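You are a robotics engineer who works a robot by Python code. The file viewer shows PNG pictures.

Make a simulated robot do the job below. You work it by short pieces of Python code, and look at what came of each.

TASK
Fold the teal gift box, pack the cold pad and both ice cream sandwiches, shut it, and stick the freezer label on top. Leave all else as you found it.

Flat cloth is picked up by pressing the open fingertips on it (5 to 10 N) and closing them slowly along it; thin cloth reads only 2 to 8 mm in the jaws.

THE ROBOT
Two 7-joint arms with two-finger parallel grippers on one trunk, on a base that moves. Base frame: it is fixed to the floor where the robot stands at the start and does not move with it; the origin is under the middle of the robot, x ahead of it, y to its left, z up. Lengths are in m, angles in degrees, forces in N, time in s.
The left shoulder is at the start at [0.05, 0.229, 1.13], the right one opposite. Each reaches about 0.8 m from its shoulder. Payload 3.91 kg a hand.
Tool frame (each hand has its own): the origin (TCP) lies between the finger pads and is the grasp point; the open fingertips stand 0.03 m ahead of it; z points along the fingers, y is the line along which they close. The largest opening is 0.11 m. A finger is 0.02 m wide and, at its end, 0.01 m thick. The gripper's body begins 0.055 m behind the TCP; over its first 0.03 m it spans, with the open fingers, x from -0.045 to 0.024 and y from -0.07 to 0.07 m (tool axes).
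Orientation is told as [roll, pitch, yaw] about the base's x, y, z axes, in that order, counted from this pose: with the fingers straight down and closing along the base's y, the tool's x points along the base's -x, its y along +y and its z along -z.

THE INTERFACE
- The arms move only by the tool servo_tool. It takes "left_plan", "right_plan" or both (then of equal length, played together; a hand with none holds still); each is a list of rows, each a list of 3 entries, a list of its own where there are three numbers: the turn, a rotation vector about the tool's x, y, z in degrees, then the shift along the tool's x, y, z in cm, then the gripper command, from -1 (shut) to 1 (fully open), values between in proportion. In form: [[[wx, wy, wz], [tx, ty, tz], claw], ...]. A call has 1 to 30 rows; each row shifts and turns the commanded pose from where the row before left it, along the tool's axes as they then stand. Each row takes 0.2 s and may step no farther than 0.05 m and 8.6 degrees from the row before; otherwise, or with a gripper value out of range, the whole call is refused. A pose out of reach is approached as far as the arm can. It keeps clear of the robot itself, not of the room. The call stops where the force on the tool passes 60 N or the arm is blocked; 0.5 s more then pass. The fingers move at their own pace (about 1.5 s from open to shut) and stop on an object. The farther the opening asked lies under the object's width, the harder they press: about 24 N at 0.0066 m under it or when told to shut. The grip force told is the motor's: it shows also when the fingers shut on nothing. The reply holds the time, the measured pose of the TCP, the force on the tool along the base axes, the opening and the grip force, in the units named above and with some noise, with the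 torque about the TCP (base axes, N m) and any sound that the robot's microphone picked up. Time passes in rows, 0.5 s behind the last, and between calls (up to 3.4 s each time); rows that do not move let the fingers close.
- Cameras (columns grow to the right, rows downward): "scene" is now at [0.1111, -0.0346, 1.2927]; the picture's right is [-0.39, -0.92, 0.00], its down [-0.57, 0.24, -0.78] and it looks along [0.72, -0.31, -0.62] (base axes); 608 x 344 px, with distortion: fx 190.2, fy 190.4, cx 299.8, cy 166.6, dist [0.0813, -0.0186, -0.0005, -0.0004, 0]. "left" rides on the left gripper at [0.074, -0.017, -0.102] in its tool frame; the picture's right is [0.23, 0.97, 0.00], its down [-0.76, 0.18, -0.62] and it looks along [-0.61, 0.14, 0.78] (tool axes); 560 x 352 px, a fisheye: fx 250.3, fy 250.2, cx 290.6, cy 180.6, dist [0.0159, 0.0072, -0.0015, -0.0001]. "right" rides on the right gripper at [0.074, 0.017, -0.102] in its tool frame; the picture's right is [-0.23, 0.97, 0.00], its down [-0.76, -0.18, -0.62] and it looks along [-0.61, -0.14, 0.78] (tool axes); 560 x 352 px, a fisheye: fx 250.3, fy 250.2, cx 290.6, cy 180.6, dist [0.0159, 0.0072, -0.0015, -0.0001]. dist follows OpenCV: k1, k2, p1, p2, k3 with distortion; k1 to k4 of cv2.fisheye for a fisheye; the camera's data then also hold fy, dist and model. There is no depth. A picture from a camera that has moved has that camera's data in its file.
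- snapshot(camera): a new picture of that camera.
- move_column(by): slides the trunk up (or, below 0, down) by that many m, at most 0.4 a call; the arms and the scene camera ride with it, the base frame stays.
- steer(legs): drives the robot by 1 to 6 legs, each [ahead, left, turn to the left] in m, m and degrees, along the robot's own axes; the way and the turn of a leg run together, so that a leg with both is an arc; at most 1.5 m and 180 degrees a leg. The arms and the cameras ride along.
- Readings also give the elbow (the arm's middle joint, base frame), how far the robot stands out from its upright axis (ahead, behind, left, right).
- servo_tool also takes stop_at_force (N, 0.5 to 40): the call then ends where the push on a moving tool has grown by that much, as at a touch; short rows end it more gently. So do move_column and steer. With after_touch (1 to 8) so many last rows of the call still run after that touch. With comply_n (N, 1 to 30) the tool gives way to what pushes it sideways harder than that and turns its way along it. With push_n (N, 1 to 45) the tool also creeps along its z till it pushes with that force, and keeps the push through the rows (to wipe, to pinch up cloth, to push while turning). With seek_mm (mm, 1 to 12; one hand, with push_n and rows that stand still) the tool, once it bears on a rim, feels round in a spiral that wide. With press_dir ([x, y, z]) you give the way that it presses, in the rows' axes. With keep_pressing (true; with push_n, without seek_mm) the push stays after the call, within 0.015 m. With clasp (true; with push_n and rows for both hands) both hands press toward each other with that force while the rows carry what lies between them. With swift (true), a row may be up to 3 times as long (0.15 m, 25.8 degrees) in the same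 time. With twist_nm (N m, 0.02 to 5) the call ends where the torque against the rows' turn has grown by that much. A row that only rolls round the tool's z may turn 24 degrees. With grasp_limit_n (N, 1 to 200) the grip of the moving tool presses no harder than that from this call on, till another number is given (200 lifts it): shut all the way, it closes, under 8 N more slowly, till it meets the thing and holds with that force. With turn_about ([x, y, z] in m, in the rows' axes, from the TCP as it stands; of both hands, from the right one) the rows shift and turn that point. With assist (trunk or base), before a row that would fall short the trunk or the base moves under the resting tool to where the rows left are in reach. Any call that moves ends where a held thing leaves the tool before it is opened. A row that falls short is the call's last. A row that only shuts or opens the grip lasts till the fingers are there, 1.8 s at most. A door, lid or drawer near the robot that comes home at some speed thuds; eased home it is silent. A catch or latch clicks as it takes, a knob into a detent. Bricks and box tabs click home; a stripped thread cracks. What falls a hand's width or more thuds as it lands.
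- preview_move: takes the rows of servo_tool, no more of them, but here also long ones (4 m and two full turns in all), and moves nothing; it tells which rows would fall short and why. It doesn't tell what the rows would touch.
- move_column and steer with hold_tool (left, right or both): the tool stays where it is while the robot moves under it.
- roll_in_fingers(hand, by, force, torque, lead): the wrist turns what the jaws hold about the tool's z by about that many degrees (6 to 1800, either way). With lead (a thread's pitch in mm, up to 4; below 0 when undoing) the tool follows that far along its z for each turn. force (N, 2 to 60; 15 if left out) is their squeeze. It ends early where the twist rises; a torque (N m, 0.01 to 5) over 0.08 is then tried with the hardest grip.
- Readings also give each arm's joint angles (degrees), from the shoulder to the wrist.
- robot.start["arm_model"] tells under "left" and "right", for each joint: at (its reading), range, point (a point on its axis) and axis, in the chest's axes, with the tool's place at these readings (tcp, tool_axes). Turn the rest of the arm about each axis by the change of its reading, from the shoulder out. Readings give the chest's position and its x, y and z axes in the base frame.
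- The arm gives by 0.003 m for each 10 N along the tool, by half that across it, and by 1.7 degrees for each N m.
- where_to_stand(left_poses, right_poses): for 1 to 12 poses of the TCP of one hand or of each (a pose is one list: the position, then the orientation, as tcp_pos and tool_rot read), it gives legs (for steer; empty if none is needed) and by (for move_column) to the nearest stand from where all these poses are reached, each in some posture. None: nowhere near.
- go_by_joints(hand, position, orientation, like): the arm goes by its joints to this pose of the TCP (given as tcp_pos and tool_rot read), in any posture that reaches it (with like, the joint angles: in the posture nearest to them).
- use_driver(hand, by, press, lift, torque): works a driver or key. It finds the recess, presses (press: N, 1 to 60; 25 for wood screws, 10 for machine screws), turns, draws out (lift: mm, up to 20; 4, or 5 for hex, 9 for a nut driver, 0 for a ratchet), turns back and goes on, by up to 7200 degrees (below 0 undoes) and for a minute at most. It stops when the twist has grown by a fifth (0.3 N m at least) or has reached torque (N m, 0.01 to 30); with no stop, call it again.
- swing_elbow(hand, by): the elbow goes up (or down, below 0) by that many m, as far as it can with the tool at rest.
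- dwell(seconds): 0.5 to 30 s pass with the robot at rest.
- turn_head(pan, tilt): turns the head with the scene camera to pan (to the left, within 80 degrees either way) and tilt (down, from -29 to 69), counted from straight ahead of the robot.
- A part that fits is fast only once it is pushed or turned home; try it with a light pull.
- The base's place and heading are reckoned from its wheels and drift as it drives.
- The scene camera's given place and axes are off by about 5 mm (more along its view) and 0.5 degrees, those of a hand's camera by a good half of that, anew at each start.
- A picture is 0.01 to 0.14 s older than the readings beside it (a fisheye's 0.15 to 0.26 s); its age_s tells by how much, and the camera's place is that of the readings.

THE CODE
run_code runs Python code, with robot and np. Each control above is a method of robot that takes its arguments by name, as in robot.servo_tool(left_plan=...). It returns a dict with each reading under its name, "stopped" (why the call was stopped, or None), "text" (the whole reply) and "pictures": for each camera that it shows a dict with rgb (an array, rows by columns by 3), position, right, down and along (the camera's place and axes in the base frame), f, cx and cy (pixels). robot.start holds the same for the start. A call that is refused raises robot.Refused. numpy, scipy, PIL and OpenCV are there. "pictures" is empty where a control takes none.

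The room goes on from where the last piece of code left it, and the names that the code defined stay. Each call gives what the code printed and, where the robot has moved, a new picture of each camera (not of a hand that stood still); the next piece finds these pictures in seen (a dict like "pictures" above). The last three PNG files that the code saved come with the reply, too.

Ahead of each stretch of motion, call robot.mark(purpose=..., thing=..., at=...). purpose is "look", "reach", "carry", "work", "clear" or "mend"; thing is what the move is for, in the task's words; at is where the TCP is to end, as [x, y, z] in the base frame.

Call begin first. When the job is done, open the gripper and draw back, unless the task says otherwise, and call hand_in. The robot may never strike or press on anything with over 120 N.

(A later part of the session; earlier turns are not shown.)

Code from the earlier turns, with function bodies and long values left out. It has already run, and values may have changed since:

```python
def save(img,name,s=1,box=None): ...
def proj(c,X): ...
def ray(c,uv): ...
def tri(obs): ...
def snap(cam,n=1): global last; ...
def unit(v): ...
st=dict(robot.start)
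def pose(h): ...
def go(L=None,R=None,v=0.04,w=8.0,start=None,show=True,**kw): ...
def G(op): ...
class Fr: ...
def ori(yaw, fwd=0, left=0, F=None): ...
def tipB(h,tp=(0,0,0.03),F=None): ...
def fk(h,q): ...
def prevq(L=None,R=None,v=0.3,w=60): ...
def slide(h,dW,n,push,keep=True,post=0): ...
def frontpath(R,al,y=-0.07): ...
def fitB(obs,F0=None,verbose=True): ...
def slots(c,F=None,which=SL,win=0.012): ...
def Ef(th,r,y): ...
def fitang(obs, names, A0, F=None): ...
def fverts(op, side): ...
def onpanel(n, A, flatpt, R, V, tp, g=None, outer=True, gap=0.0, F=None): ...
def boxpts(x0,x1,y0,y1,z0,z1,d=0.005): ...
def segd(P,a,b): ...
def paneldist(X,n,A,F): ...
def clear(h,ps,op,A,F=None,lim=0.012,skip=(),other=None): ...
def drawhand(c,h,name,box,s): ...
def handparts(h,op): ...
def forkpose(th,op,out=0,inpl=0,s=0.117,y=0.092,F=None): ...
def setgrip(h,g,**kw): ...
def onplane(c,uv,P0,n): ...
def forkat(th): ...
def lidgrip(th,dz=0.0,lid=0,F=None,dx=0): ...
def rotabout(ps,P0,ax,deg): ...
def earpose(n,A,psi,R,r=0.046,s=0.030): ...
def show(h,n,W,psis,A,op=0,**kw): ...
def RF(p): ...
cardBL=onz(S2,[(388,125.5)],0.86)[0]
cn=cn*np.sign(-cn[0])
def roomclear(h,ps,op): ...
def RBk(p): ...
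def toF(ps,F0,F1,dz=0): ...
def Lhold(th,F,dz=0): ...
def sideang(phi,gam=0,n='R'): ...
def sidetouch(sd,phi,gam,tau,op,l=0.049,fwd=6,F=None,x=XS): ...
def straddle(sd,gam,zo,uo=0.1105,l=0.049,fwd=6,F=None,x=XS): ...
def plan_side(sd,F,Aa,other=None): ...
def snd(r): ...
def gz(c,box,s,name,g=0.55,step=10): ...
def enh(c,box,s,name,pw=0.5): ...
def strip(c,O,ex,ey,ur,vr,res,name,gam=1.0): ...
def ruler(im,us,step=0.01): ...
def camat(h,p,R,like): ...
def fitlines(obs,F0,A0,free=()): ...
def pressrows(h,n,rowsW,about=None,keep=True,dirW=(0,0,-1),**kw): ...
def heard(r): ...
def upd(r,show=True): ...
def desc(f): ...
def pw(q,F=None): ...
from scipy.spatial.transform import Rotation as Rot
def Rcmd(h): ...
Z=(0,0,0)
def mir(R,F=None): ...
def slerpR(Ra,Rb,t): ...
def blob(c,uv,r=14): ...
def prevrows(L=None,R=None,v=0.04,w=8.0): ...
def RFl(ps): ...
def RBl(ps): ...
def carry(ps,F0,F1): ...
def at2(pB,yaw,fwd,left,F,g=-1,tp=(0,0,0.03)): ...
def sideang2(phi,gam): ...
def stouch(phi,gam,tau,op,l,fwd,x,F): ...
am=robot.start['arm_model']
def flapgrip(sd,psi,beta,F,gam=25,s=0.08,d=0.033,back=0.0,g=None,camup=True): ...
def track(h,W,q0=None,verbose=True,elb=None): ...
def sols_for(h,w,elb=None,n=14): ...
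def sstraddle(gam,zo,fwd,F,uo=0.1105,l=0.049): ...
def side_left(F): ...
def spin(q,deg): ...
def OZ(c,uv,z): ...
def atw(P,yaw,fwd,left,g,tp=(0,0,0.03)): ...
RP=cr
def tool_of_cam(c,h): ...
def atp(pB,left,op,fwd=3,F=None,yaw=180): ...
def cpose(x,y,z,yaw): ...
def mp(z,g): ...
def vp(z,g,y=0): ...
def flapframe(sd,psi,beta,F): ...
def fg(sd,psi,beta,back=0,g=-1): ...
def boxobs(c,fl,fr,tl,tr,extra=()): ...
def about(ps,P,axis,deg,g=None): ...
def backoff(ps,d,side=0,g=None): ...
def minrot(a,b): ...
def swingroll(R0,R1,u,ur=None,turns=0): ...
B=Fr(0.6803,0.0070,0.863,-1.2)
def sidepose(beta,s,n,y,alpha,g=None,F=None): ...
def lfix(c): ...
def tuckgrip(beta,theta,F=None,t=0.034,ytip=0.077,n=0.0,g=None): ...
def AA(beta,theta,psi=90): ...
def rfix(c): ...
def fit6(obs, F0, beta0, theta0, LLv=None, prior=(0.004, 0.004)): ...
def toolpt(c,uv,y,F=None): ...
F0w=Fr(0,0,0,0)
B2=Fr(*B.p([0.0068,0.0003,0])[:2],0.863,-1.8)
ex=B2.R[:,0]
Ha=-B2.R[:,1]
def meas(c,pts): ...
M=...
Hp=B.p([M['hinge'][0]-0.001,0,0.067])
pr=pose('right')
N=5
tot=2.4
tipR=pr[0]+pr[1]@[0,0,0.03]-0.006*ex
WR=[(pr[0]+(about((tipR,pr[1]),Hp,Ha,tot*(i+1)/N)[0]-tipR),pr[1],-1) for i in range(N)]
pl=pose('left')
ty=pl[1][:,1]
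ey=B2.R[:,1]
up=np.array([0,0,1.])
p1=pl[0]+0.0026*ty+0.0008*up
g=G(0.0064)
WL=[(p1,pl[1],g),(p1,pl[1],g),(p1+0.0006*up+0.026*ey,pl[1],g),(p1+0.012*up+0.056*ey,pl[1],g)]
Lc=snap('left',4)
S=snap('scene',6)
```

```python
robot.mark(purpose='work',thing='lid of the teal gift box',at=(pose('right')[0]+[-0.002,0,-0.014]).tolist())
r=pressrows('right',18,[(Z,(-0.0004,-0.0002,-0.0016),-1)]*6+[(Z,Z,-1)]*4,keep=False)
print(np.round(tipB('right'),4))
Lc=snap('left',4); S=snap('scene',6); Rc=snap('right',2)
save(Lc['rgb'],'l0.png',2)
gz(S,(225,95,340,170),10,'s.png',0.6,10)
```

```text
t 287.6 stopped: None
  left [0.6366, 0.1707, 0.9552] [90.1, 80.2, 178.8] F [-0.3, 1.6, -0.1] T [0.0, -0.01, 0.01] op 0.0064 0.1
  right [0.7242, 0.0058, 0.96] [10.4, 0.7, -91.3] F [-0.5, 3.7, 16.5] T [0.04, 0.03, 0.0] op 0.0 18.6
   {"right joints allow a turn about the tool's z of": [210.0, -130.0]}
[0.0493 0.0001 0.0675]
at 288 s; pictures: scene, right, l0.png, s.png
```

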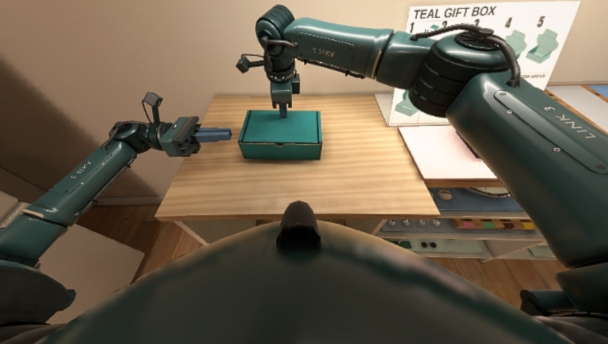

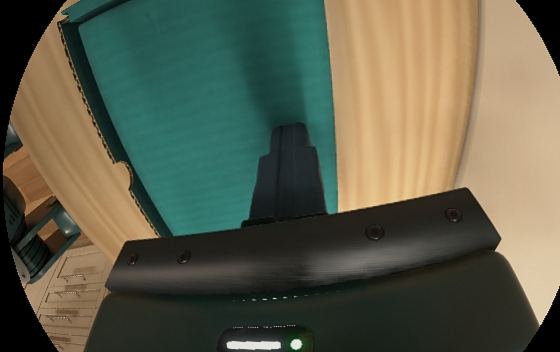

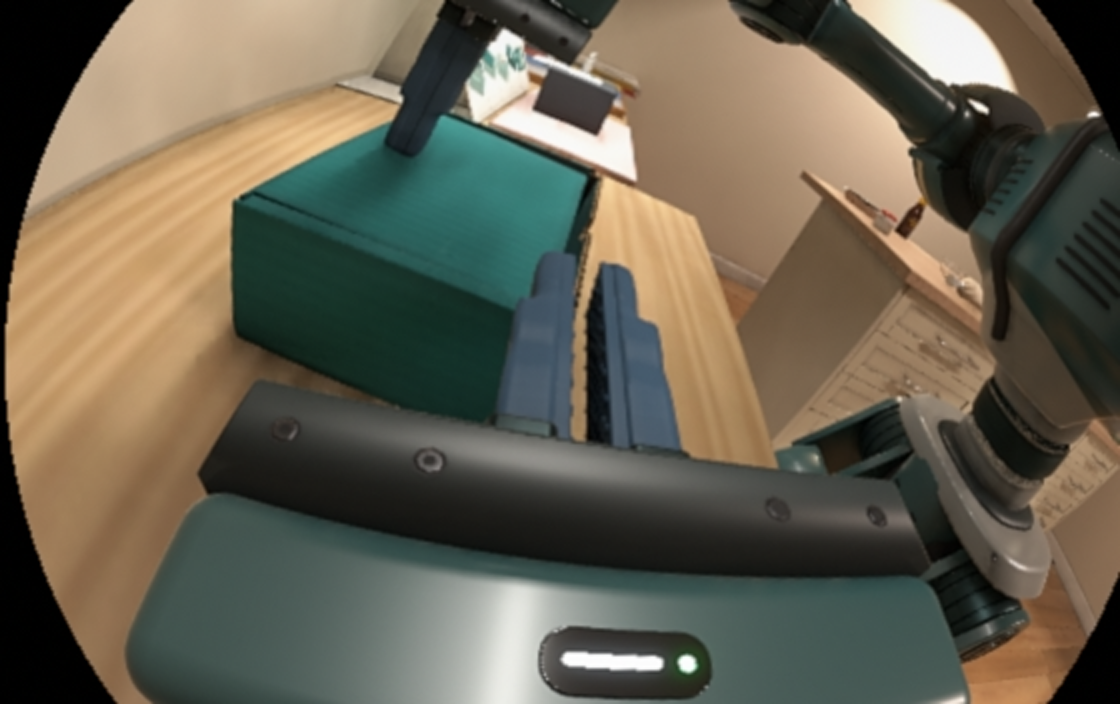

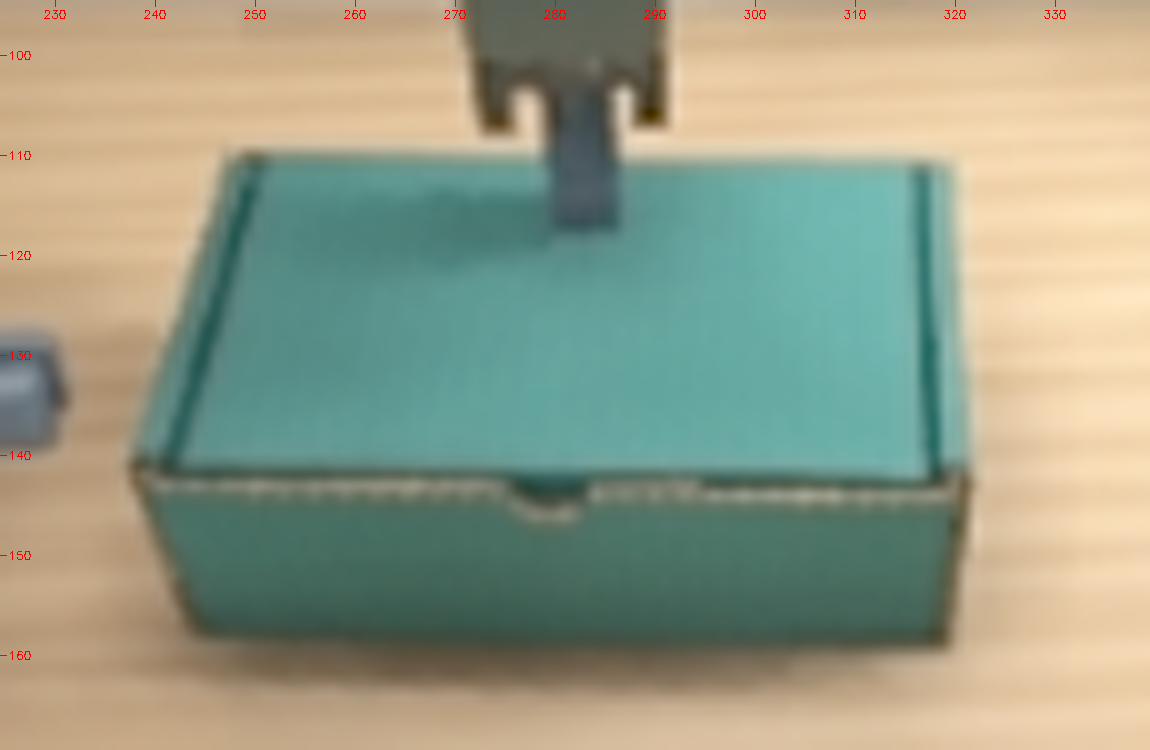

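```python
pr=pose('right'); print(st['right_joint angles'],am['right']['range'])
def Rz(a): return Rot.from_euler('z',a,degrees=True).as_matrix()
def labR(yaw_off,tilt=0): return Rz(yaw_off)@ori(0,0,-90+tilt,F0w)
def tipat(P,R,g=None): return (np.array(P,float)-0.03*R[:,2],R,g)
for yo,tl in [(0,0),(4,0),(4,5),(8,5)]:
    Rg=labR(yo,tl); print('== yaw',yo,'tilt',tl,'roll',swingroll(pr[1],Rg,1)[1])
    tip0=pr[0]+0.03*pr[1][:,2]
    WR=[tipat(tip0+[0,0,0.035],pr[1],-1)]
    for P,u,g in [((0.705,-0.07,1.005),0.15,0.004),((0.670,-0.22,1.025),0.42,0.012),((0.672,-0.37,1.005),0.72,0.02),((0.690,-0.455,0.968),0.92,0.024)]:
        WR.append(tipat(P,swingroll(pr[1],Rg,u)[0],G(g)))
    Pg=np.array([0.696,-0.540,0.947])
    WR+=[tipat(Pg-0.05*Rg[:,2],Rg,G(0.024)),tipat(Pg,Rg,G(0.024))]
    print([roomclear('right',q,0.024) for q in WR[3:]])
    track('right',WR)
    print(prevq(R=WR))
```

```text
[91.4, 0.0, -89.6, 59.3, -97.3, 84.6, -33.7] [[-66.0, 170.0], [-23.0, 147.0], [-147.0, 147.0], [2.0, 144.0], [-164.0, 164.0], [-115.0, 115.0], [-172.0, 172.0]]
== yaw 0 tilt 0 roll -101.81855021827063
['card 104 block 158', 'card 42 block 63', 'card 18 block 25', 'card 14 block 0']
   [ 95.  -0. -88.  59. -95.  88. -35.] err 0.0000 0.0 margin 23 elbow [ 0.5  -0.23  1.16]
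   [101.   7. -92.  69. -95.  99. -46.] err 0.0000 0.0 margin 16 elbow [ 0.49 -0.26  1.19]
   [ 108.   20. -104.   86. -100.  111.  -73.] err 0.0000 0.0 margin 4 elbow [ 0.47 -0.33  1.22]
   [ 110.   24. -127.   87. -114.  111. -106.] err 0.0000 0.0 margin 4 elbow [ 0.45 -0.36  1.22]
   [ 102.   20. -143.   73. -123.  107. -126.] err 0.0000 0.0 margin 4 elbow [ 0.47 -0.34  1.18]
   [  95.   19. -147.   63. -127.  105. -135.] err 0.0000 0.0 margin 0 elbow [ 0.48 -0.34  1.14]
   [  94.   24. -147.   60. -131.  100. -137.] err 0.0000 0.0 margin 0 elbow [ 0.47 -0.36  1.14]
every row is in reach
== yaw 4 tilt 0 roll -105.75891778143189
['card 105 block 157', 'card 47 block 62', 'card 27 block 24', 'card 20 block 0']
   [ 95.  -0. -88.  59. -95.  88. -35.] err 0.0000 0.0 margin 23 elbow [ 0.5  -0.23  1.16]
   [101.   7. -92.  70. -96.  99. -46.] err 0.0000 0.0 margin 16 elbow [ 0.49 -0.27  1.19]
   [ 109.   21. -105.   89. -101.  110.  -73.] err 0.0000 0.0 margin 5 elbow [ 0.46 -0.34  1.23]
   [ 112.   26. -128.   91. -116.  109. -106.] err 0.0000 0.0 margin 6 elbow [ 0.45 -0.36  1.23]
   [ 104.   22. -144.   78. -125.  105. -125.] err 0.0000 0.0 margin 3 elbow [ 0.47 -0.35  1.19]
   [  97.   21. -147.   69. -130.  105. -133.] err 0.0000 0.0 margin 0 elbow [ 0.47 -0.35  1.15]
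   [  96.   26. -147.   66. -135.   99. -135.] err 0.0000 0.0 margin 0 elbow [ 0.46 -0.37  1.15]
every row is in reach
== yaw 4 tilt 5 roll -104.89522892311346
['card 105 block 156', 'card 52 block 64', 'card 34 block 25', 'card 25 block 0']
   [ 95.  -0. -88.  59. -95.  88. -35.] err 0.0000 0.0 margin 23 elbow [ 0.5  -0.23  1.16]
   [101.   8. -91.  71. -95.  98. -46.] err 0.0000 0.0 margin 17 elbow [ 0.49 -0.27  1.19]
   [ 109.   22. -103.   88. -101.  109.  -74.] err 0.0000 0.0 margin 6 elbow [ 0.46 -0.34  1.22]
   [ 112.   28. -126.   91. -115.  108. -107.] err 0.0000 0.0 margin 7 elbow [ 0.44 -0.37  1.23]
   [ 105.   24. -141.   79. -125.  104. -126.] err 0.0000 0.0 margin 6 elbow [ 0.46 -0.36  1.19]
   [ 100.   23. -146.   72. -128.  102. -133.] err 0.0000 0.0 margin 1 elbow [ 0.47 -0.35  1.17]
   [  99.   27. -147.   68. -131.   97. -136.] err 0.0000 0.0 margin 0 elbow [ 0.46 -0.38  1.16]
every row is in reach
== yaw 8 tilt 5 roll -108.80030149690839
['card 106 block 155', 'card 57 block 63', 'card 43 block 24', 'card 30 block 0']
   [ 95.  -0. -88.  59. -95.  88. -35.] err 0.0000 0.0 margin 23 elbow [ 0.5  -0.23  1.16]
   [101.   8. -91.  72. -96.  98. -46.] err 0.0000 0.0 margin 17 elbow [ 0.49 -0.27  1.19]
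   [ 109.   23. -104.   91. -102.  108.  -74.] err 0.0000 0.0 margin 7 elbow [ 0.46 -0.35  1.22]
   [ 113.   29. -127.   95. -117.  107. -107.] err 0.0000 0.0 margin 8 elbow [ 0.44 -0.38  1.23]
   [ 107.   26. -142.   83. -127.  102. -125.] err 0.0000 0.0 margin 5 elbow [ 0.46 -0.37  1.2 ]
   [ 102.   25. -147.   78. -131.  101. -132.] err 0.0000 0.0 margin 0 elbow [ 0.46 -0.37  1.18]
   [ 100.   29. -147.   73. -136.   96. -135.] err 0.0000 0.0 margin 0 elbow [ 0.45 -0.39  1.17]
every row is in reach
at 288 s; pictures: scene
```

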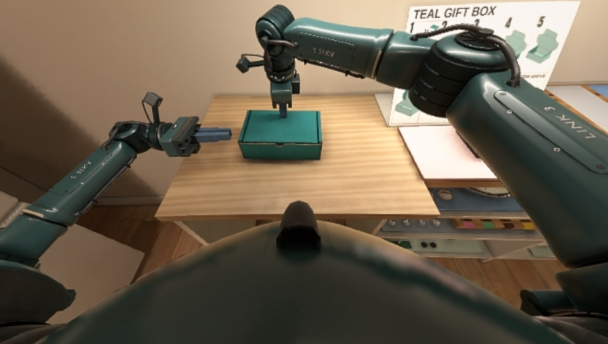

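```python
Rg=labR(4,3); tip0=pr[0]+0.03*pr[1][:,2]
WR=[tipat(tip0+[0,0,0.035],pr[1],-1)]
for P,u,g in [((0.705,-0.07,1.005),0.15,0.004),((0.670,-0.22,1.025),0.42,0.012),((0.674,-0.385,1.000),0.74,0.022)]:
    WR.append(tipat(P,swingroll(pr[1],Rg,u)[0],G(g)))
R_lid=pr[1]
t=prevq(R=WR); assert t.startswith('every'),t
robot.mark(purpose='reach',thing='freezer label',at=tipat((0.696,-0.540,0.947),Rg)[0].tolist())
r=go(R=WR,v=[0.014,0.035,0.045,0.04],w=8.4)
print(st['right_joint angles'])
Lc=snap('left',6); S=snap('scene',6); Rc=snap('right',4); RL1=Rc
save(Rc['rgb'],'r.png',2)
gz(Lc,(110,0,340,200),5,'l.png',0.7,10)
gz(S,(225,95,340,170),10,'s.png',0.6,10)
```

```text
t 291.5 stopped: None
  left [0.638, 0.1708, 0.9546] [90.1, 80.1, 178.6] F [0.8, 0.6, 0.3] T [0.0, 0.0, 0.01] op 0.0064 0.1
  right [0.6693, -0.3598, 1.0042] [-62.6, -25.2, -4.1] F [0.4, -0.4, 0.8] T [-0.01, -0.01, -0.01] op 0.0222 0.0
   {"right joints allow a turn about the tool's z of": [280.0, -60.0]}
[114.2, 24.1, -135.7, 90.5, -112.6, 103.5, -106.0]
at 291 s; pictures: scene, right, r.png, l.png, s.png
```

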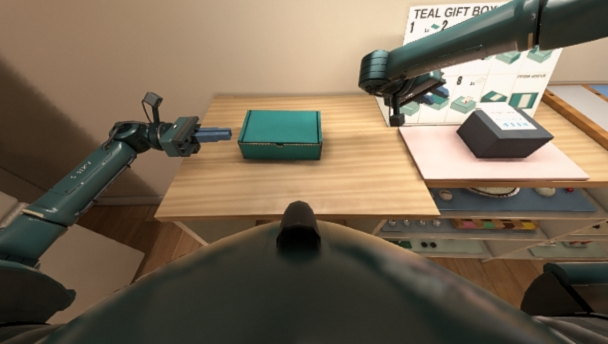

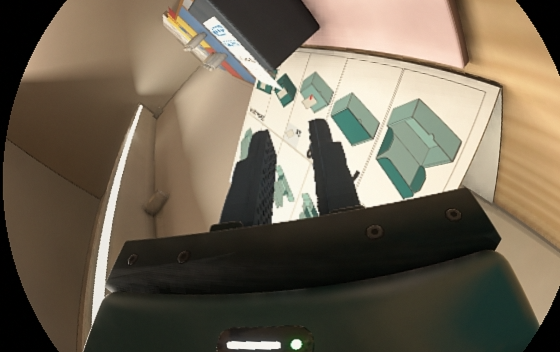

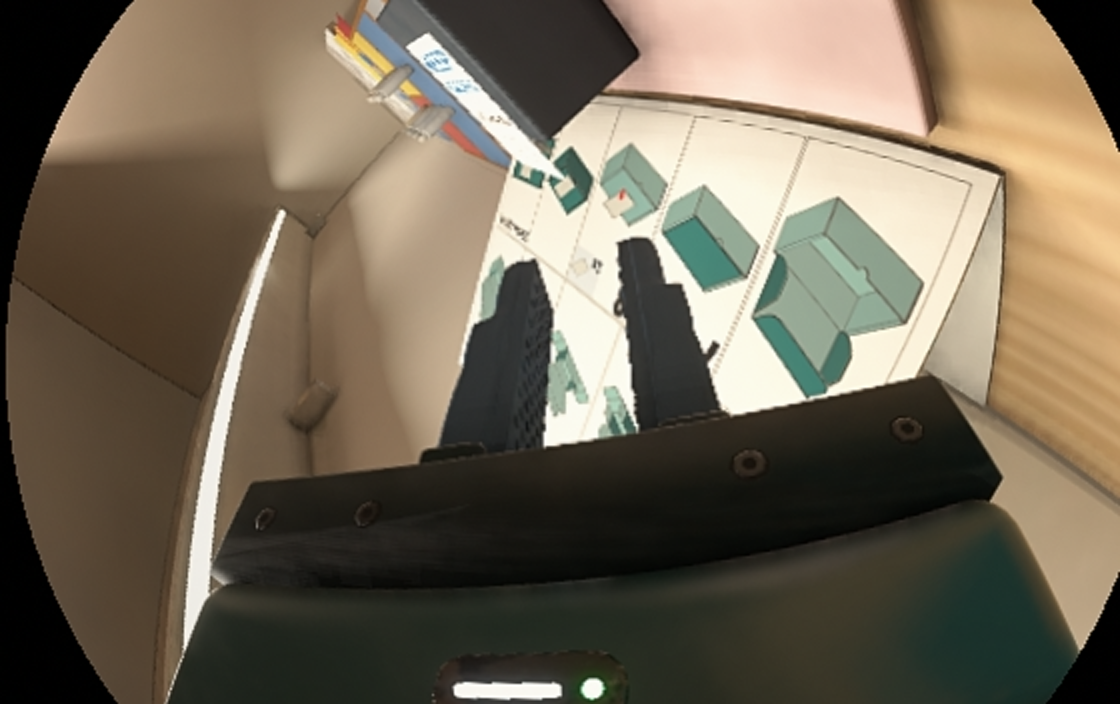

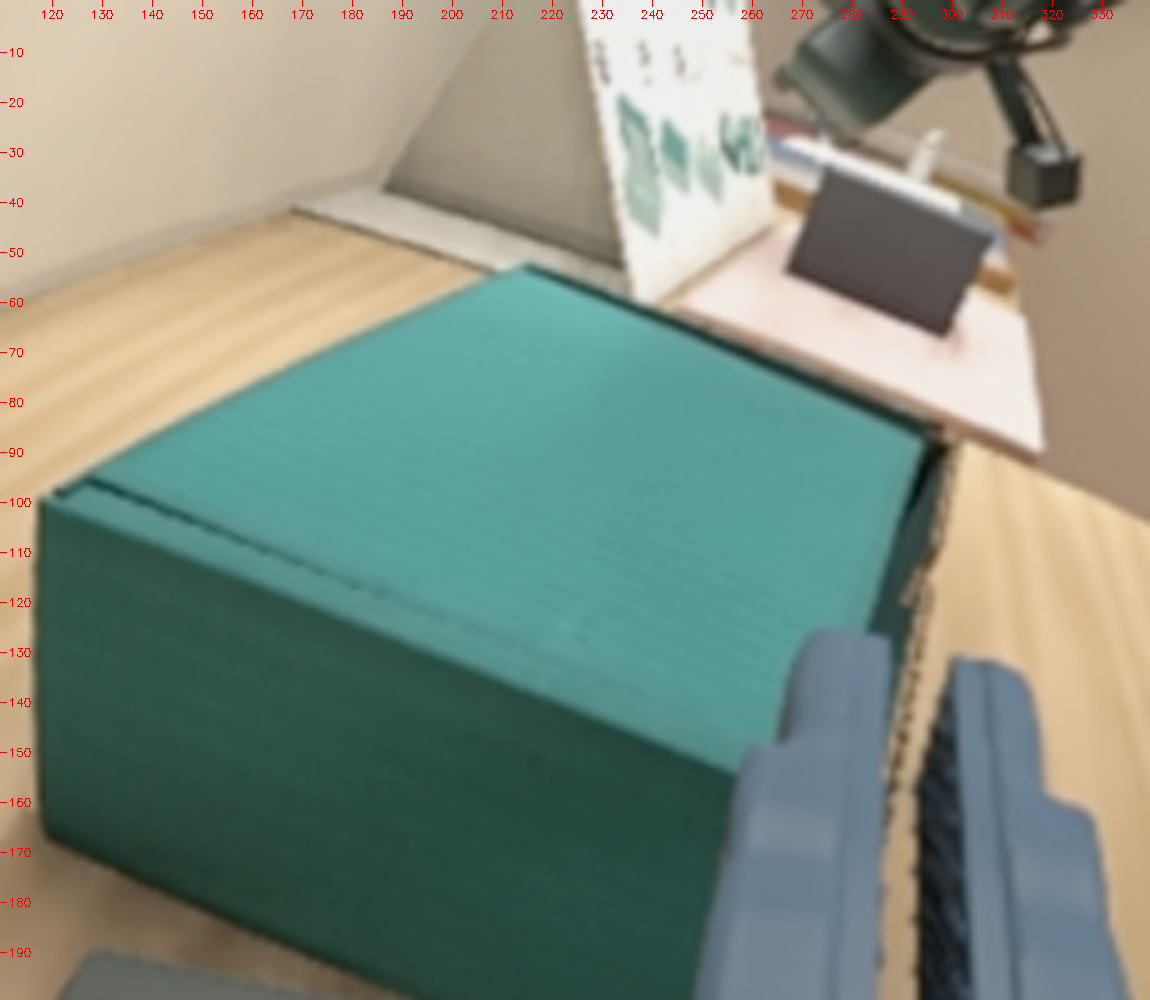

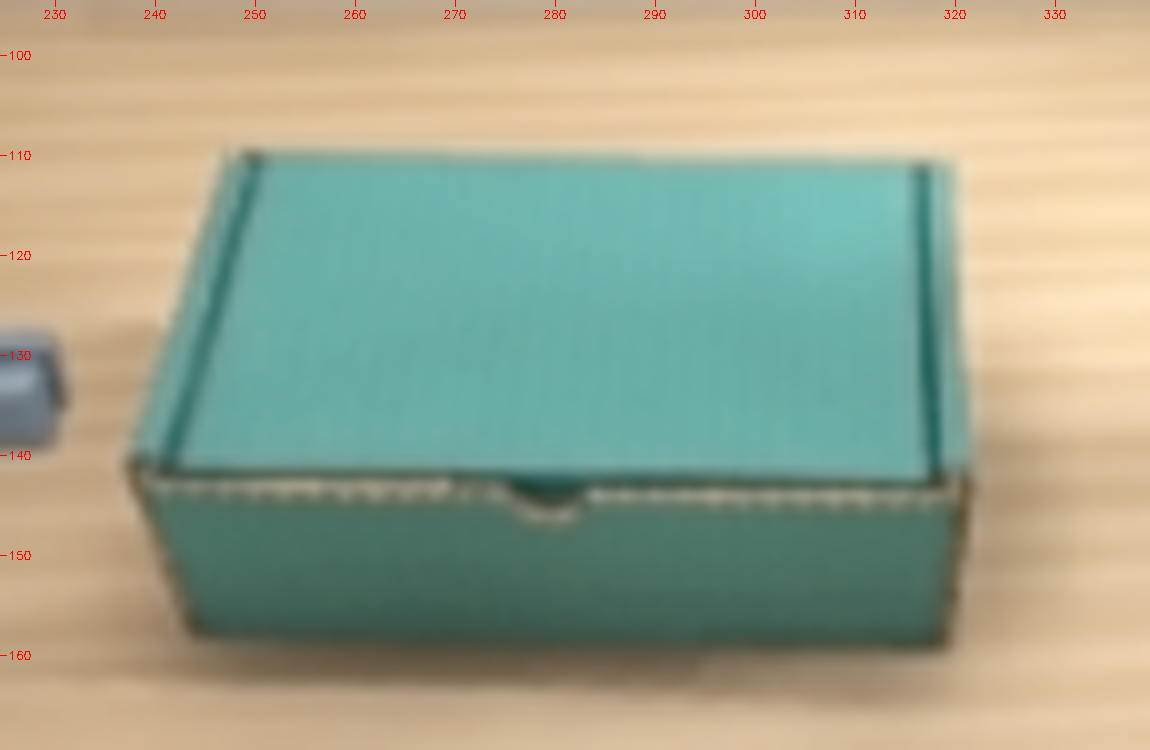

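```python
gz(Rc,(190,0,330,110),8,'r.png',0.7,10)
gz(RP,(85,10,260,200),6,'a.png',1.0,10)
gz(Rc,(280,30,520,220),4,'b.png',1.0,10)
print(Rc['position'],cardBL,cn)
print(np.round(proj(Rc,np.array([[0.588,-0.517,0.947],[0.704,-0.525,0.947],[0.698,-0.603,0.947],[0.582,-0.595,0.947],[0.671,-0.502,0.946],cardBL,[0.69,-0.745,0.86]])),1))
```

```text
[ 0.5969 -0.2562  1.0013] [ 0.7311 -0.3243  0.86  ] [-0.8393  0.0819  0.5375]
[[214.9  17.3]
 [285.1  93.8]
 [261.4  83.8]
 [203.8  24.1]
 [274.5  74. ]
 [504.6  94.3]
 [268.2  44.2]]
at 291 s; pictures: r.png, a.png, b.png
```

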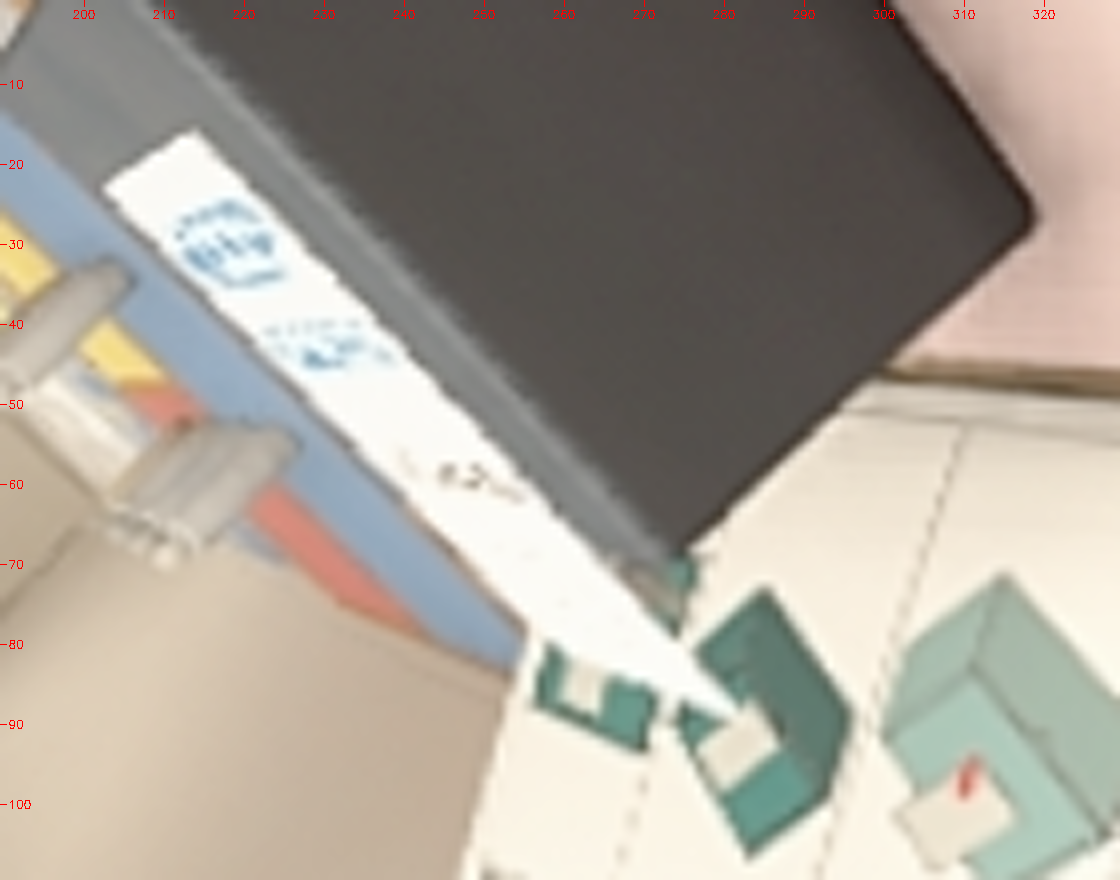

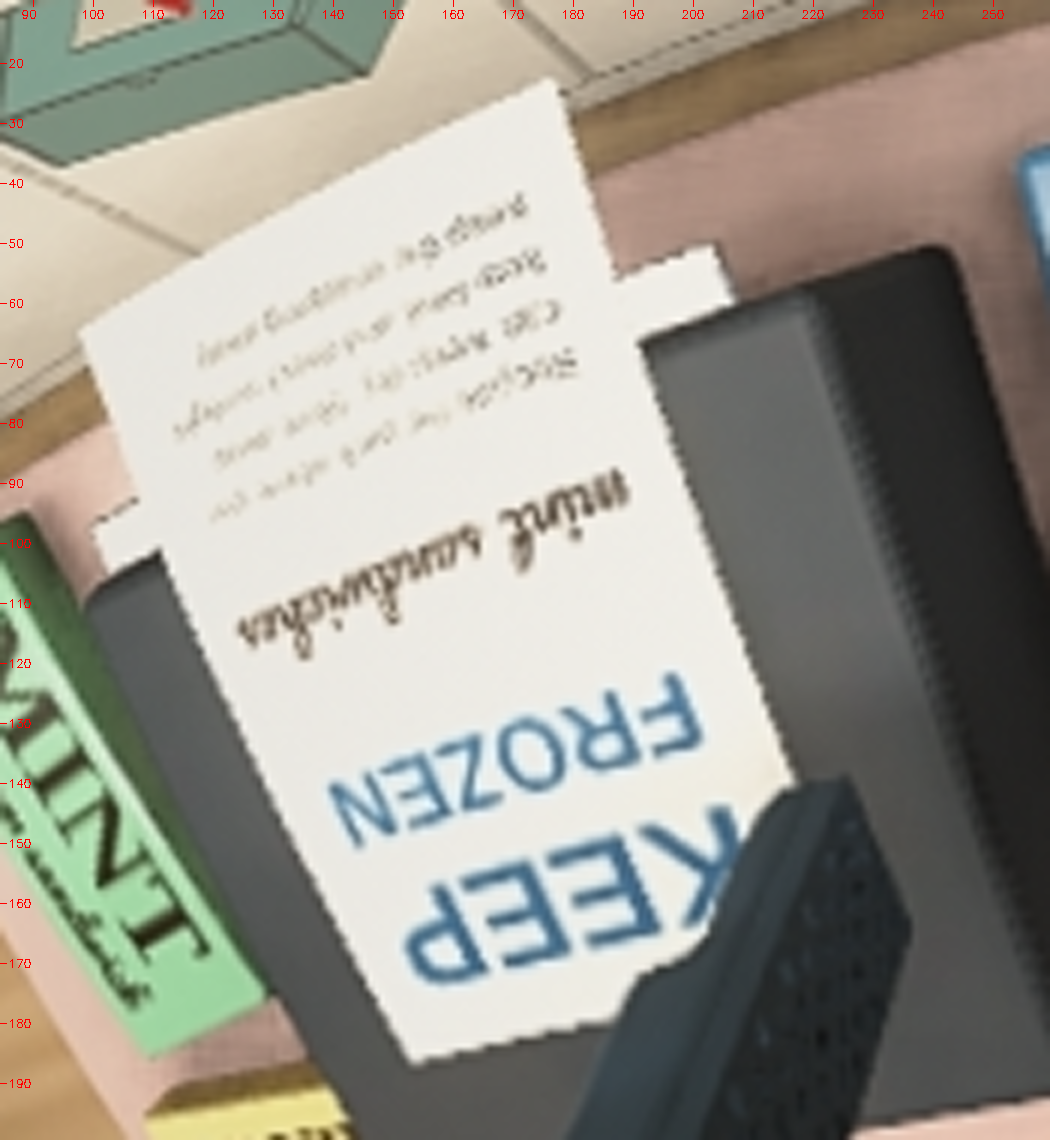

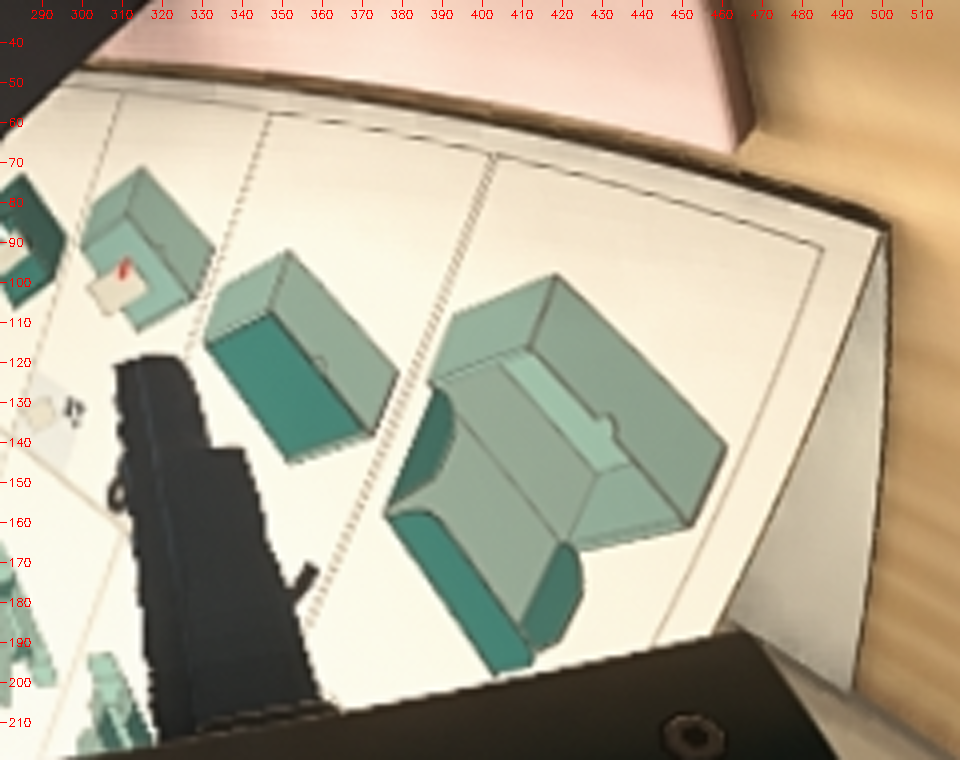

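```python
for f,nm in ((lambda c:c,'raw'),(rfix,'fix')):
    print(nm)
    for n,obs in [('far-left',[(f(Rc),(283,90)),(f(RP),(97.5,64.5))]),('near-left',[(f(Rc),(214,15.6)),(f(RP),(153.3,187))]),('far-right',[(f(Rc),(258,80.5)),(f(RP),(176.5,22.5))]),
                  ('lip-left',[(f(Rc),(274.5,75.5)),(f(RP),(99.5,97))]),('block far-left',[(f(Rc),(273,69.5)),(f(RP),(98.5,109.5))])]:
        X,res=tri(obs); print('  ',n,np.round(X,4),res)
print('card BL',np.round(OZ(Rc,(501,87),0.861),4),np.round(OZ(rfix(Rc),(501,87),0.861),4))
# card left edge from the left and right cameras
def edge_from_two(c1,u1,c2,u2,zs):
    n1=unit(np.cross(ray(c1,u1[0])[0],ray(c1,u1[1])[0])); n2=unit(np.cross(ray(c2,u2[0])[0],ray(c2,u2[1])[0]))
    return [np.linalg.solve(np.array([n1,n2,[0,0,1.]]),[n1@c1['position'],n2@c2['position'],z]) for z in zs]
for X in edge_from_two(Lc,((225.5,1),(236.5,60)),Rc,((500,88),(462,184)),(0.87,0.95,1.03)): print(np.round(X,4),'off plane',round((X-cardBL)@cn*1000,1))
for X in edge_from_two(S,((409.5,7),(388.7,124)),Lc,((225.5,1),(236.5,60)),(0.87,0.95,1.03)): print(np.round(X,4),'off plane',round((X-cardBL)@cn*1000,1))
```

```text
raw
   far-left [ 0.7017 -0.5268  0.9464] [array([0.6, 1.9]), array([2.2, 1.6])]
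   near-left [ 0.5866 -0.5149  0.9468] [array([0.4, 0.2]), array([0.2, 0.4])]
   far-right [ 0.6942 -0.6041  0.9479] [array([0.9, 1.8]), array([2.7, 3.2])]
   lip-left [ 0.6779 -0.5124  0.9455] [array([1. , 2.2]), array([2.2, 1.9])]
   block far-left [ 0.6694 -0.5033  0.9443] [array([1.2, 2.3]), array([2.1, 2. ])]
fix
   far-left [ 0.7011 -0.5251  0.9482] [array([0.3, 0.8]), array([0.9, 0.6])]
   near-left [ 0.5865 -0.5151  0.9492] [array([-0.7, -0.3]), array([-0.3, -0.8])]
   far-right [ 0.6936 -0.6027  0.9497] [array([0.5, 0.9]), array([1.4, 1.6])]
   lip-left [ 0.6773 -0.511   0.9473] [array([0.5, 1. ]), array([1. , 0.9])]
   block far-left [ 0.6689 -0.502   0.9462] [array([0.5, 1. ]), array([1. , 0.9])]
card BL [ 0.7242 -0.3263  0.861 ] [ 0.7272 -0.3265  0.861 ]
[ 0.7293 -0.3269  0.87  ] off plane 6.7
[ 0.7743 -0.3276  0.95  ] off plane 11.8
[ 0.8193 -0.3283  1.03  ] off plane 17.0
[ 0.7282 -0.3223  0.87  ] off plane 8.0
[ 0.7733 -0.3237  0.95  ] off plane 12.9
[ 0.8185 -0.3251  1.03  ] off plane 17.9
at 291 s; pictures: none, as the robot has not moved
```

```python
cardBL=np.array([0.7287,-0.3245,0.87]); cn=unit(np.array([-1,0.0975,0.564]))
def parts(q,op,h='right'):
    out=[]
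    for nm,Pt in handparts(h,op).items():
        X=q[0]+Pt@q[1].T; m=X[:,1]<-0.31
        dc=((X[m]-cardBL)@cn).min() if m.any() else 0.999
        Fb=Fr(0.669,-0.502,0,-5.2); Y=(X-Fb.o)@Fb.R
        db=min(np.linalg.norm(np.maximum(0,np.maximum(np.array(lo)-Y,Y-np.array(hi))),axis=1).min() for lo,hi in [((-0.108,-0.12,0.87),(0,0,0.947)),((0,-0.11,0.944),(0.009,-0.008,0.947))])
        out.append('%s card %.0f blk %.0f z %.3f'%(nm,dc*1000,db*1000,X[:,2].min()))
    return ' | '.join(out)
for yo,tl in [(2,0),(2,4),(5,4),(7,4),(5,8)]:
    R=labR(yo,tl); q=tipat((0.6945,-0.541,0.9485),R); print(yo,tl,parts(q,0.0))
    print('      pre',parts(tipat(np.array((0.6945,-0.541,0.9485))-0.04*R[:,2],R),0.022))
```

```text
2 0 f- card 42 blk 5 z 0.949 | f+ card 36 blk 5 z 0.933 | body card 8 blk 45 z 0.891 | wrist card 26 blk 98 z 0.901 | cam card 99 blk 75 z 0.914
      pre f- card 52 blk 17 z 0.960 | f+ card 35 blk 13 z 0.922 | body card 13 blk 85 z 0.891 | wrist card 31 blk 138 z 0.901 | cam card 104 blk 115 z 0.914
2 4 f- card 42 blk 7 z 0.949 | f+ card 37 blk 5 z 0.936 | body card 12 blk 45 z 0.897 | wrist card 31 blk 99 z 0.916 | cam card 105 blk 75 z 0.924
      pre f- card 53 blk 19 z 0.962 | f+ card 38 blk 12 z 0.928 | body card 18 blk 85 z 0.899 | wrist card 37 blk 138 z 0.919 | cam card 111 blk 115 z 0.927
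5 4 f- card 42 blk 5 z 0.949 | f+ card 38 blk 4 z 0.936 | body card 17 blk 43 z 0.897 | wrist card 38 blk 95 z 0.916 | cam card 112 blk 70 z 0.924
      pre f- card 55 blk 18 z 0.962 | f+ card 40 blk 11 z 0.928 | body card 25 blk 83 z 0.899 | wrist card 46 blk 135 z 0.919 | cam card 120 blk 109 z 0.927
7 4 f- card 42 blk 5 z 0.949 | f+ card 38 blk 3 z 0.936 | body card 20 blk 42 z 0.897 | wrist card 42 blk 93 z 0.916 | cam card 117 blk 66 z 0.924
      pre f- card 56 blk 17 z 0.962 | f+ card 42 blk 10 z 0.928 | body card 29 blk 81 z 0.899 | wrist card 51 blk 132 z 0.919 | cam card 126 blk 105 z 0.927
5 8 f- card 42 blk 7 z 0.949 | f+ card 38 blk 4 z 0.938 | body card 20 blk 44 z 0.903 | wrist card 43 blk 96 z 0.929 | cam card 118 blk 70 z 0.935
      pre f- card 56 blk 20 z 0.965 | f+ card 42 blk 11 z 0.933 | body card 30 blk 83 z 0.908 | wrist card 52 blk 135 z 0.934 | cam card 127 blk 110 z 0.940
at 291 s; pictures: none, as the robot has not moved
```

```python
Rg=labR(4,3); Pg=np.array([0.6945,-0.541,0.9485]); g=G(0.022)
WR=[tipat((0.683,-0.455,0.968),swingroll(R_lid,Rg,0.92)[0],g),tipat(Pg-0.040*Rg[:,2]+[-0.001,0,0],Rg,g)]
for q in WR: print(parts(q,0.022))
t=prevq(R=WR); assert t.startswith('every'),t
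robot.mark(purpose='reach',thing='freezer label',at=tipat(Pg,Rg)[0].tolist())
r=go(R=WR,v=[0.028,0.016],w=7)
print(st['right_joint angles'],st['right_elbow'] if 'right_elbow' in st else '')
Lc=snap('left',6); S=snap('scene',4); Rc=snap('right',4); RL2=Rc
gz(Rc,(220,20,360,200),6,'r.png',0.8,10)
gz(Lc,(200,0,340,100),8,'l.png',0.7,10)
gz(S,(340,50,570,190),5,'s.png',0.7,10)
```

```text
f- card 76 blk 54 z 0.977 | f+ card 58 blk 50 z 0.947 | body card 46 blk 131 z 0.923 | wrist card 72 blk 183 z 0.953 | cam card 143 blk 157 z 0.945
f- card 55 blk 17 z 0.962 | f+ card 40 blk 11 z 0.926 | body card 22 blk 83 z 0.897 | wrist card 42 blk 136 z 0.914 | cam card 116 blk 111 z 0.924
t 293.6 stopped: None
  left [0.638, 0.1708, 0.955] [90.1, 80.1, 178.6] F [-0.4, -0.4, 0.1] T [0.02, -0.01, 0.02] op 0.0064 0.1
  right [0.6892, -0.4698, 0.9547] [-86.7, -0.2, 3.8] F [0.1, -0.3, -0.4] T [-0.02, 0.01, 0.02] op 0.0222 0.0
   {"right joints allow a turn about the tool's z of": [320.0, -30.0]}
[97.7, 26.6, -140.3, 72.0, -135.0, 105.7, -135.9] [0.4632, -0.3744, 1.1525]
at 294 s; pictures: scene, right, r.png, l.png, s.png
```

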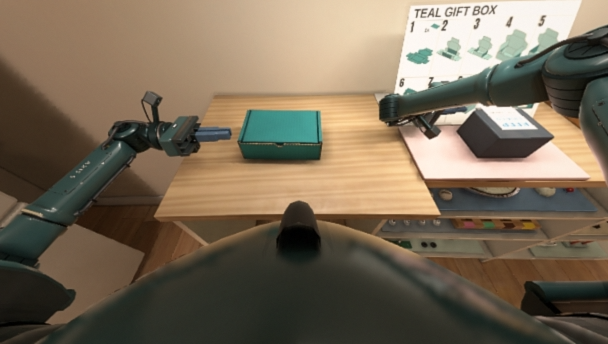

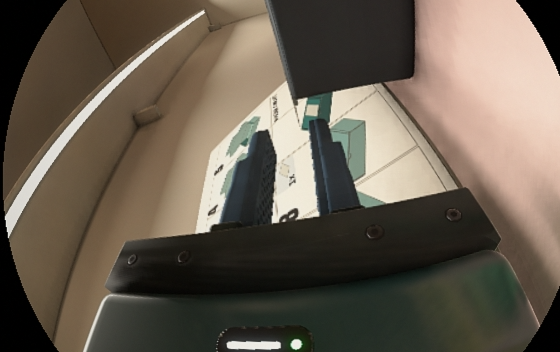

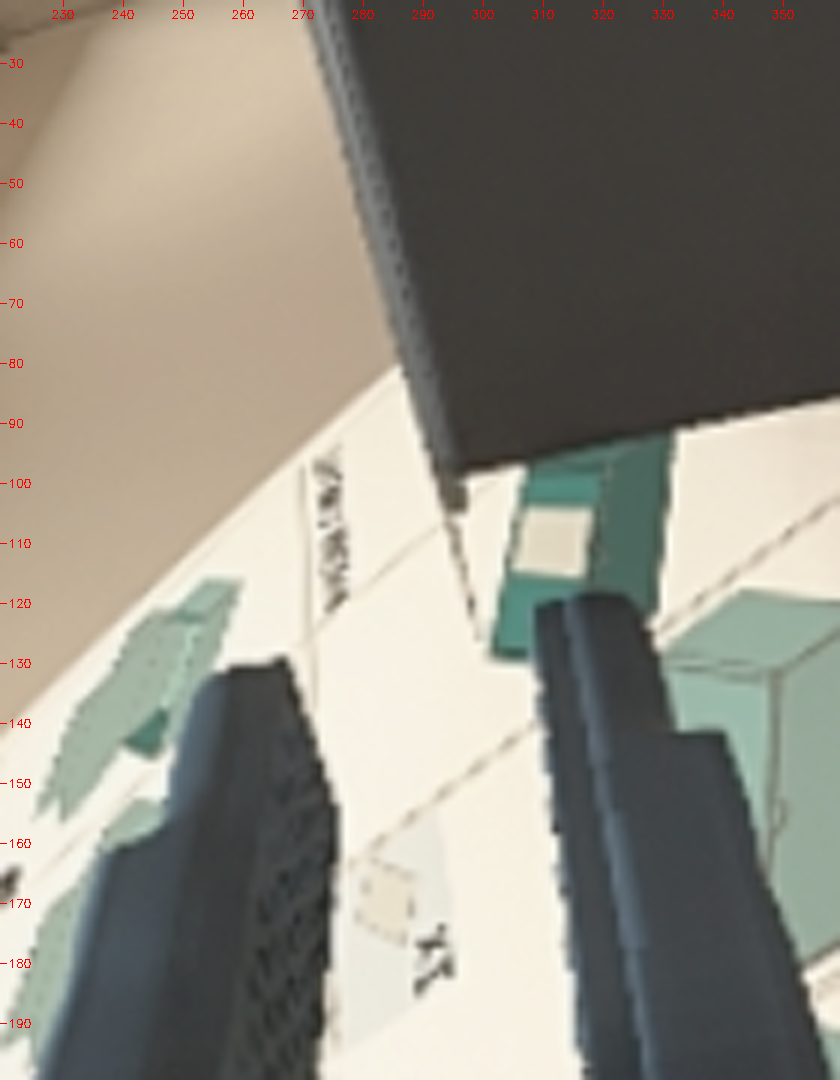

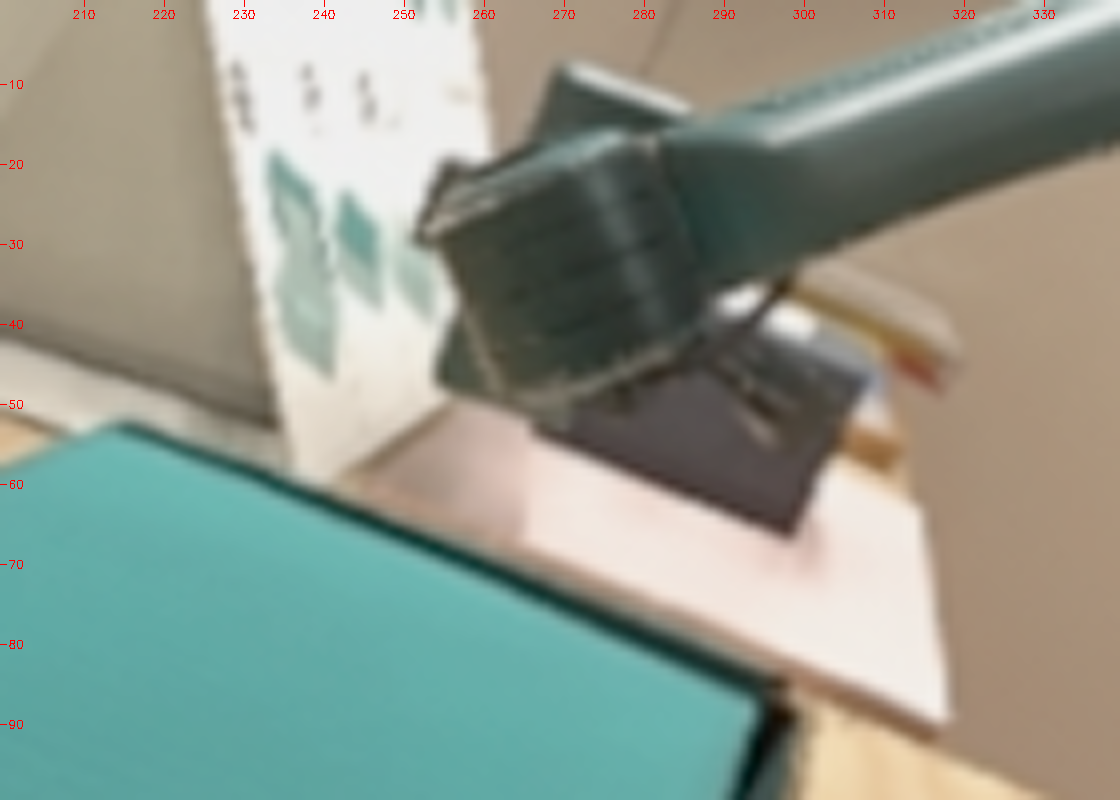

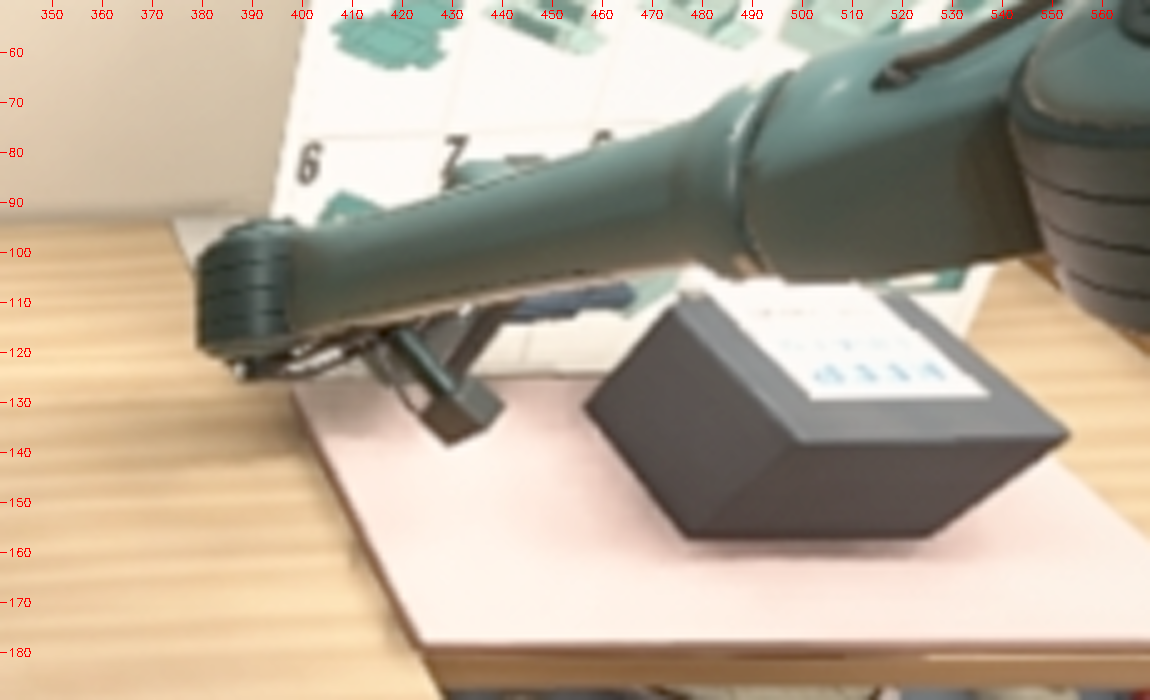

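```python
pr=pose('right'); print('tip',np.round(pr[0]+0.03*pr[1][:,2],4),'cam',Rc['position'])
print('finger corners pred',np.round(proj(rfix(Rc),pr[0]+np.array([[.0095,-.0111,.03],[.0095,.0111,.03],[-.0095,-.0111,.03]])@pr[1].T),1),'seen (267.5,129.5) (308.5,120) (276,153)')
for f,nm in ((lambda c:c,'raw'),(rfix,'fix')):
    print(nm)
    for n,obs in [('far-left',[(f(Rc),(299.5,126)),(f(RP),(97.5,64.5)),(f(RL1),(283,90))]),('lip-left',[(f(Rc),(294.5,105)),(f(RP),(99.5,97))]),('block far-left',[(f(Rc),(294,98.5)),(f(RP),(98.5,109.5))])]:
        X,res=tri(obs); print('  ',n,np.round(X,4),res,'tool',np.round(pr[1].T@(X-pr[0]),4))
    for n,uv,y in [('far-left',(299.5,126),-0.5255),('lip',(294.5,105),-0.511)]:
        X=onplane(f(Rc),uv,[0,y,0],np.array([0,1.,0]))[0]; print('  plane',n,np.round(X,4))
```

```text
tip [ 0.6912 -0.4997  0.953 ] cam [ 0.6087 -0.3719  0.9434]
finger corners pred [[270.9 128.4]
 [307.5 120.8]
 [278.9 154.5]] seen (267.5,129.5) (308.5,120) (276,153)
raw
   far-left [ 0.7006 -0.5284  0.9468] [array([0.7, 3.5]), array([3.6, 1.9]), array([-0.7,  1.3])] tool [-0.0075  0.0045  0.0596]
   lip-left [ 0.6776 -0.5156  0.9477] [array([-1.2,  4.4]), array([3. , 1.3])] tool [0.0146 0.0043 0.0453]
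   block far-left [ 0.6693 -0.5068  0.9468] [array([-1.1,  4.7]), array([2.8, 1.4])] tool [0.0223 0.0058 0.0359]
  plane far-left [ 0.696  -0.5255  0.9467]
  plane lip [ 0.6727 -0.511   0.9462]
fix
   far-left [ 0.7005 -0.5259  0.9481] [array([-0.1,  2.1]), array([1.8, 0.8]), array([-0.3,  0.3])] tool [-0.0076  0.0033  0.0571]
   lip-left [ 0.6771 -0.5123  0.948 ] [array([-0.7,  2.3]), array([1.5, 0.7])] tool [0.0149 0.0042 0.042 ]
   block far-left [ 0.6688 -0.5034  0.9471] [array([-0.6,  2.3]), array([1.3, 0.6])] tool [0.0226 0.0057 0.0326]
  plane far-left [ 0.6986 -0.5255  0.9477]
  plane lip [ 0.6751 -0.511   0.9473]
at 294 s; pictures: none, as the robot has not moved
```

```python
Pg=np.array([0.6935,-0.542,0.9474]); q=tipat(Pg,Rg,G(0.013)); print(parts(q,0.013))
WR=[tipat(Pg-0.022*Rg[:,2],Rg,G(0.019)),q]
t=prevq(R=WR); assert t.startswith('every'),t
robot.mark(purpose='reach',thing='freezer label',at=q[0].tolist())
r=go(R=WR,v=[0.010,0.008],w=7)
pr=pose('right'); tip=pr[0]+0.03*pr[1][:,2]; print('tip',np.round(tip,4))
Rc=snap('right',4); RL3=Rc
gz(Rc,(230,60,350,200),7,'r.png',0.7,10)
```

```text
f- card 45 blk 9 z 0.954 | f+ card 35 blk 3 z 0.928 | body card 15 blk 43 z 0.894 | wrist card 35 blk 95 z 0.911 | cam card 109 blk 70 z 0.920
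t 295.2 stopped: None
  left [0.6379, 0.1708, 0.9548] [90.0, 80.1, 178.6] F [-0.3, -0.4, 0.3] T [-0.01, -0.01, -0.01] op 0.0064 0.1
  right [0.6899, -0.5129, 0.9491] [-87.2, 0.2, 3.9] F [0.2, 0.1, -0.7] T [-0.03, -0.02, 0.02] op 0.0132 0.0
   {"right joints allow a turn about the tool's z of": [320.0, -30.0]}
tip [ 0.6919 -0.5428  0.9476]
at 295 s; pictures: scene, right, r.png
```

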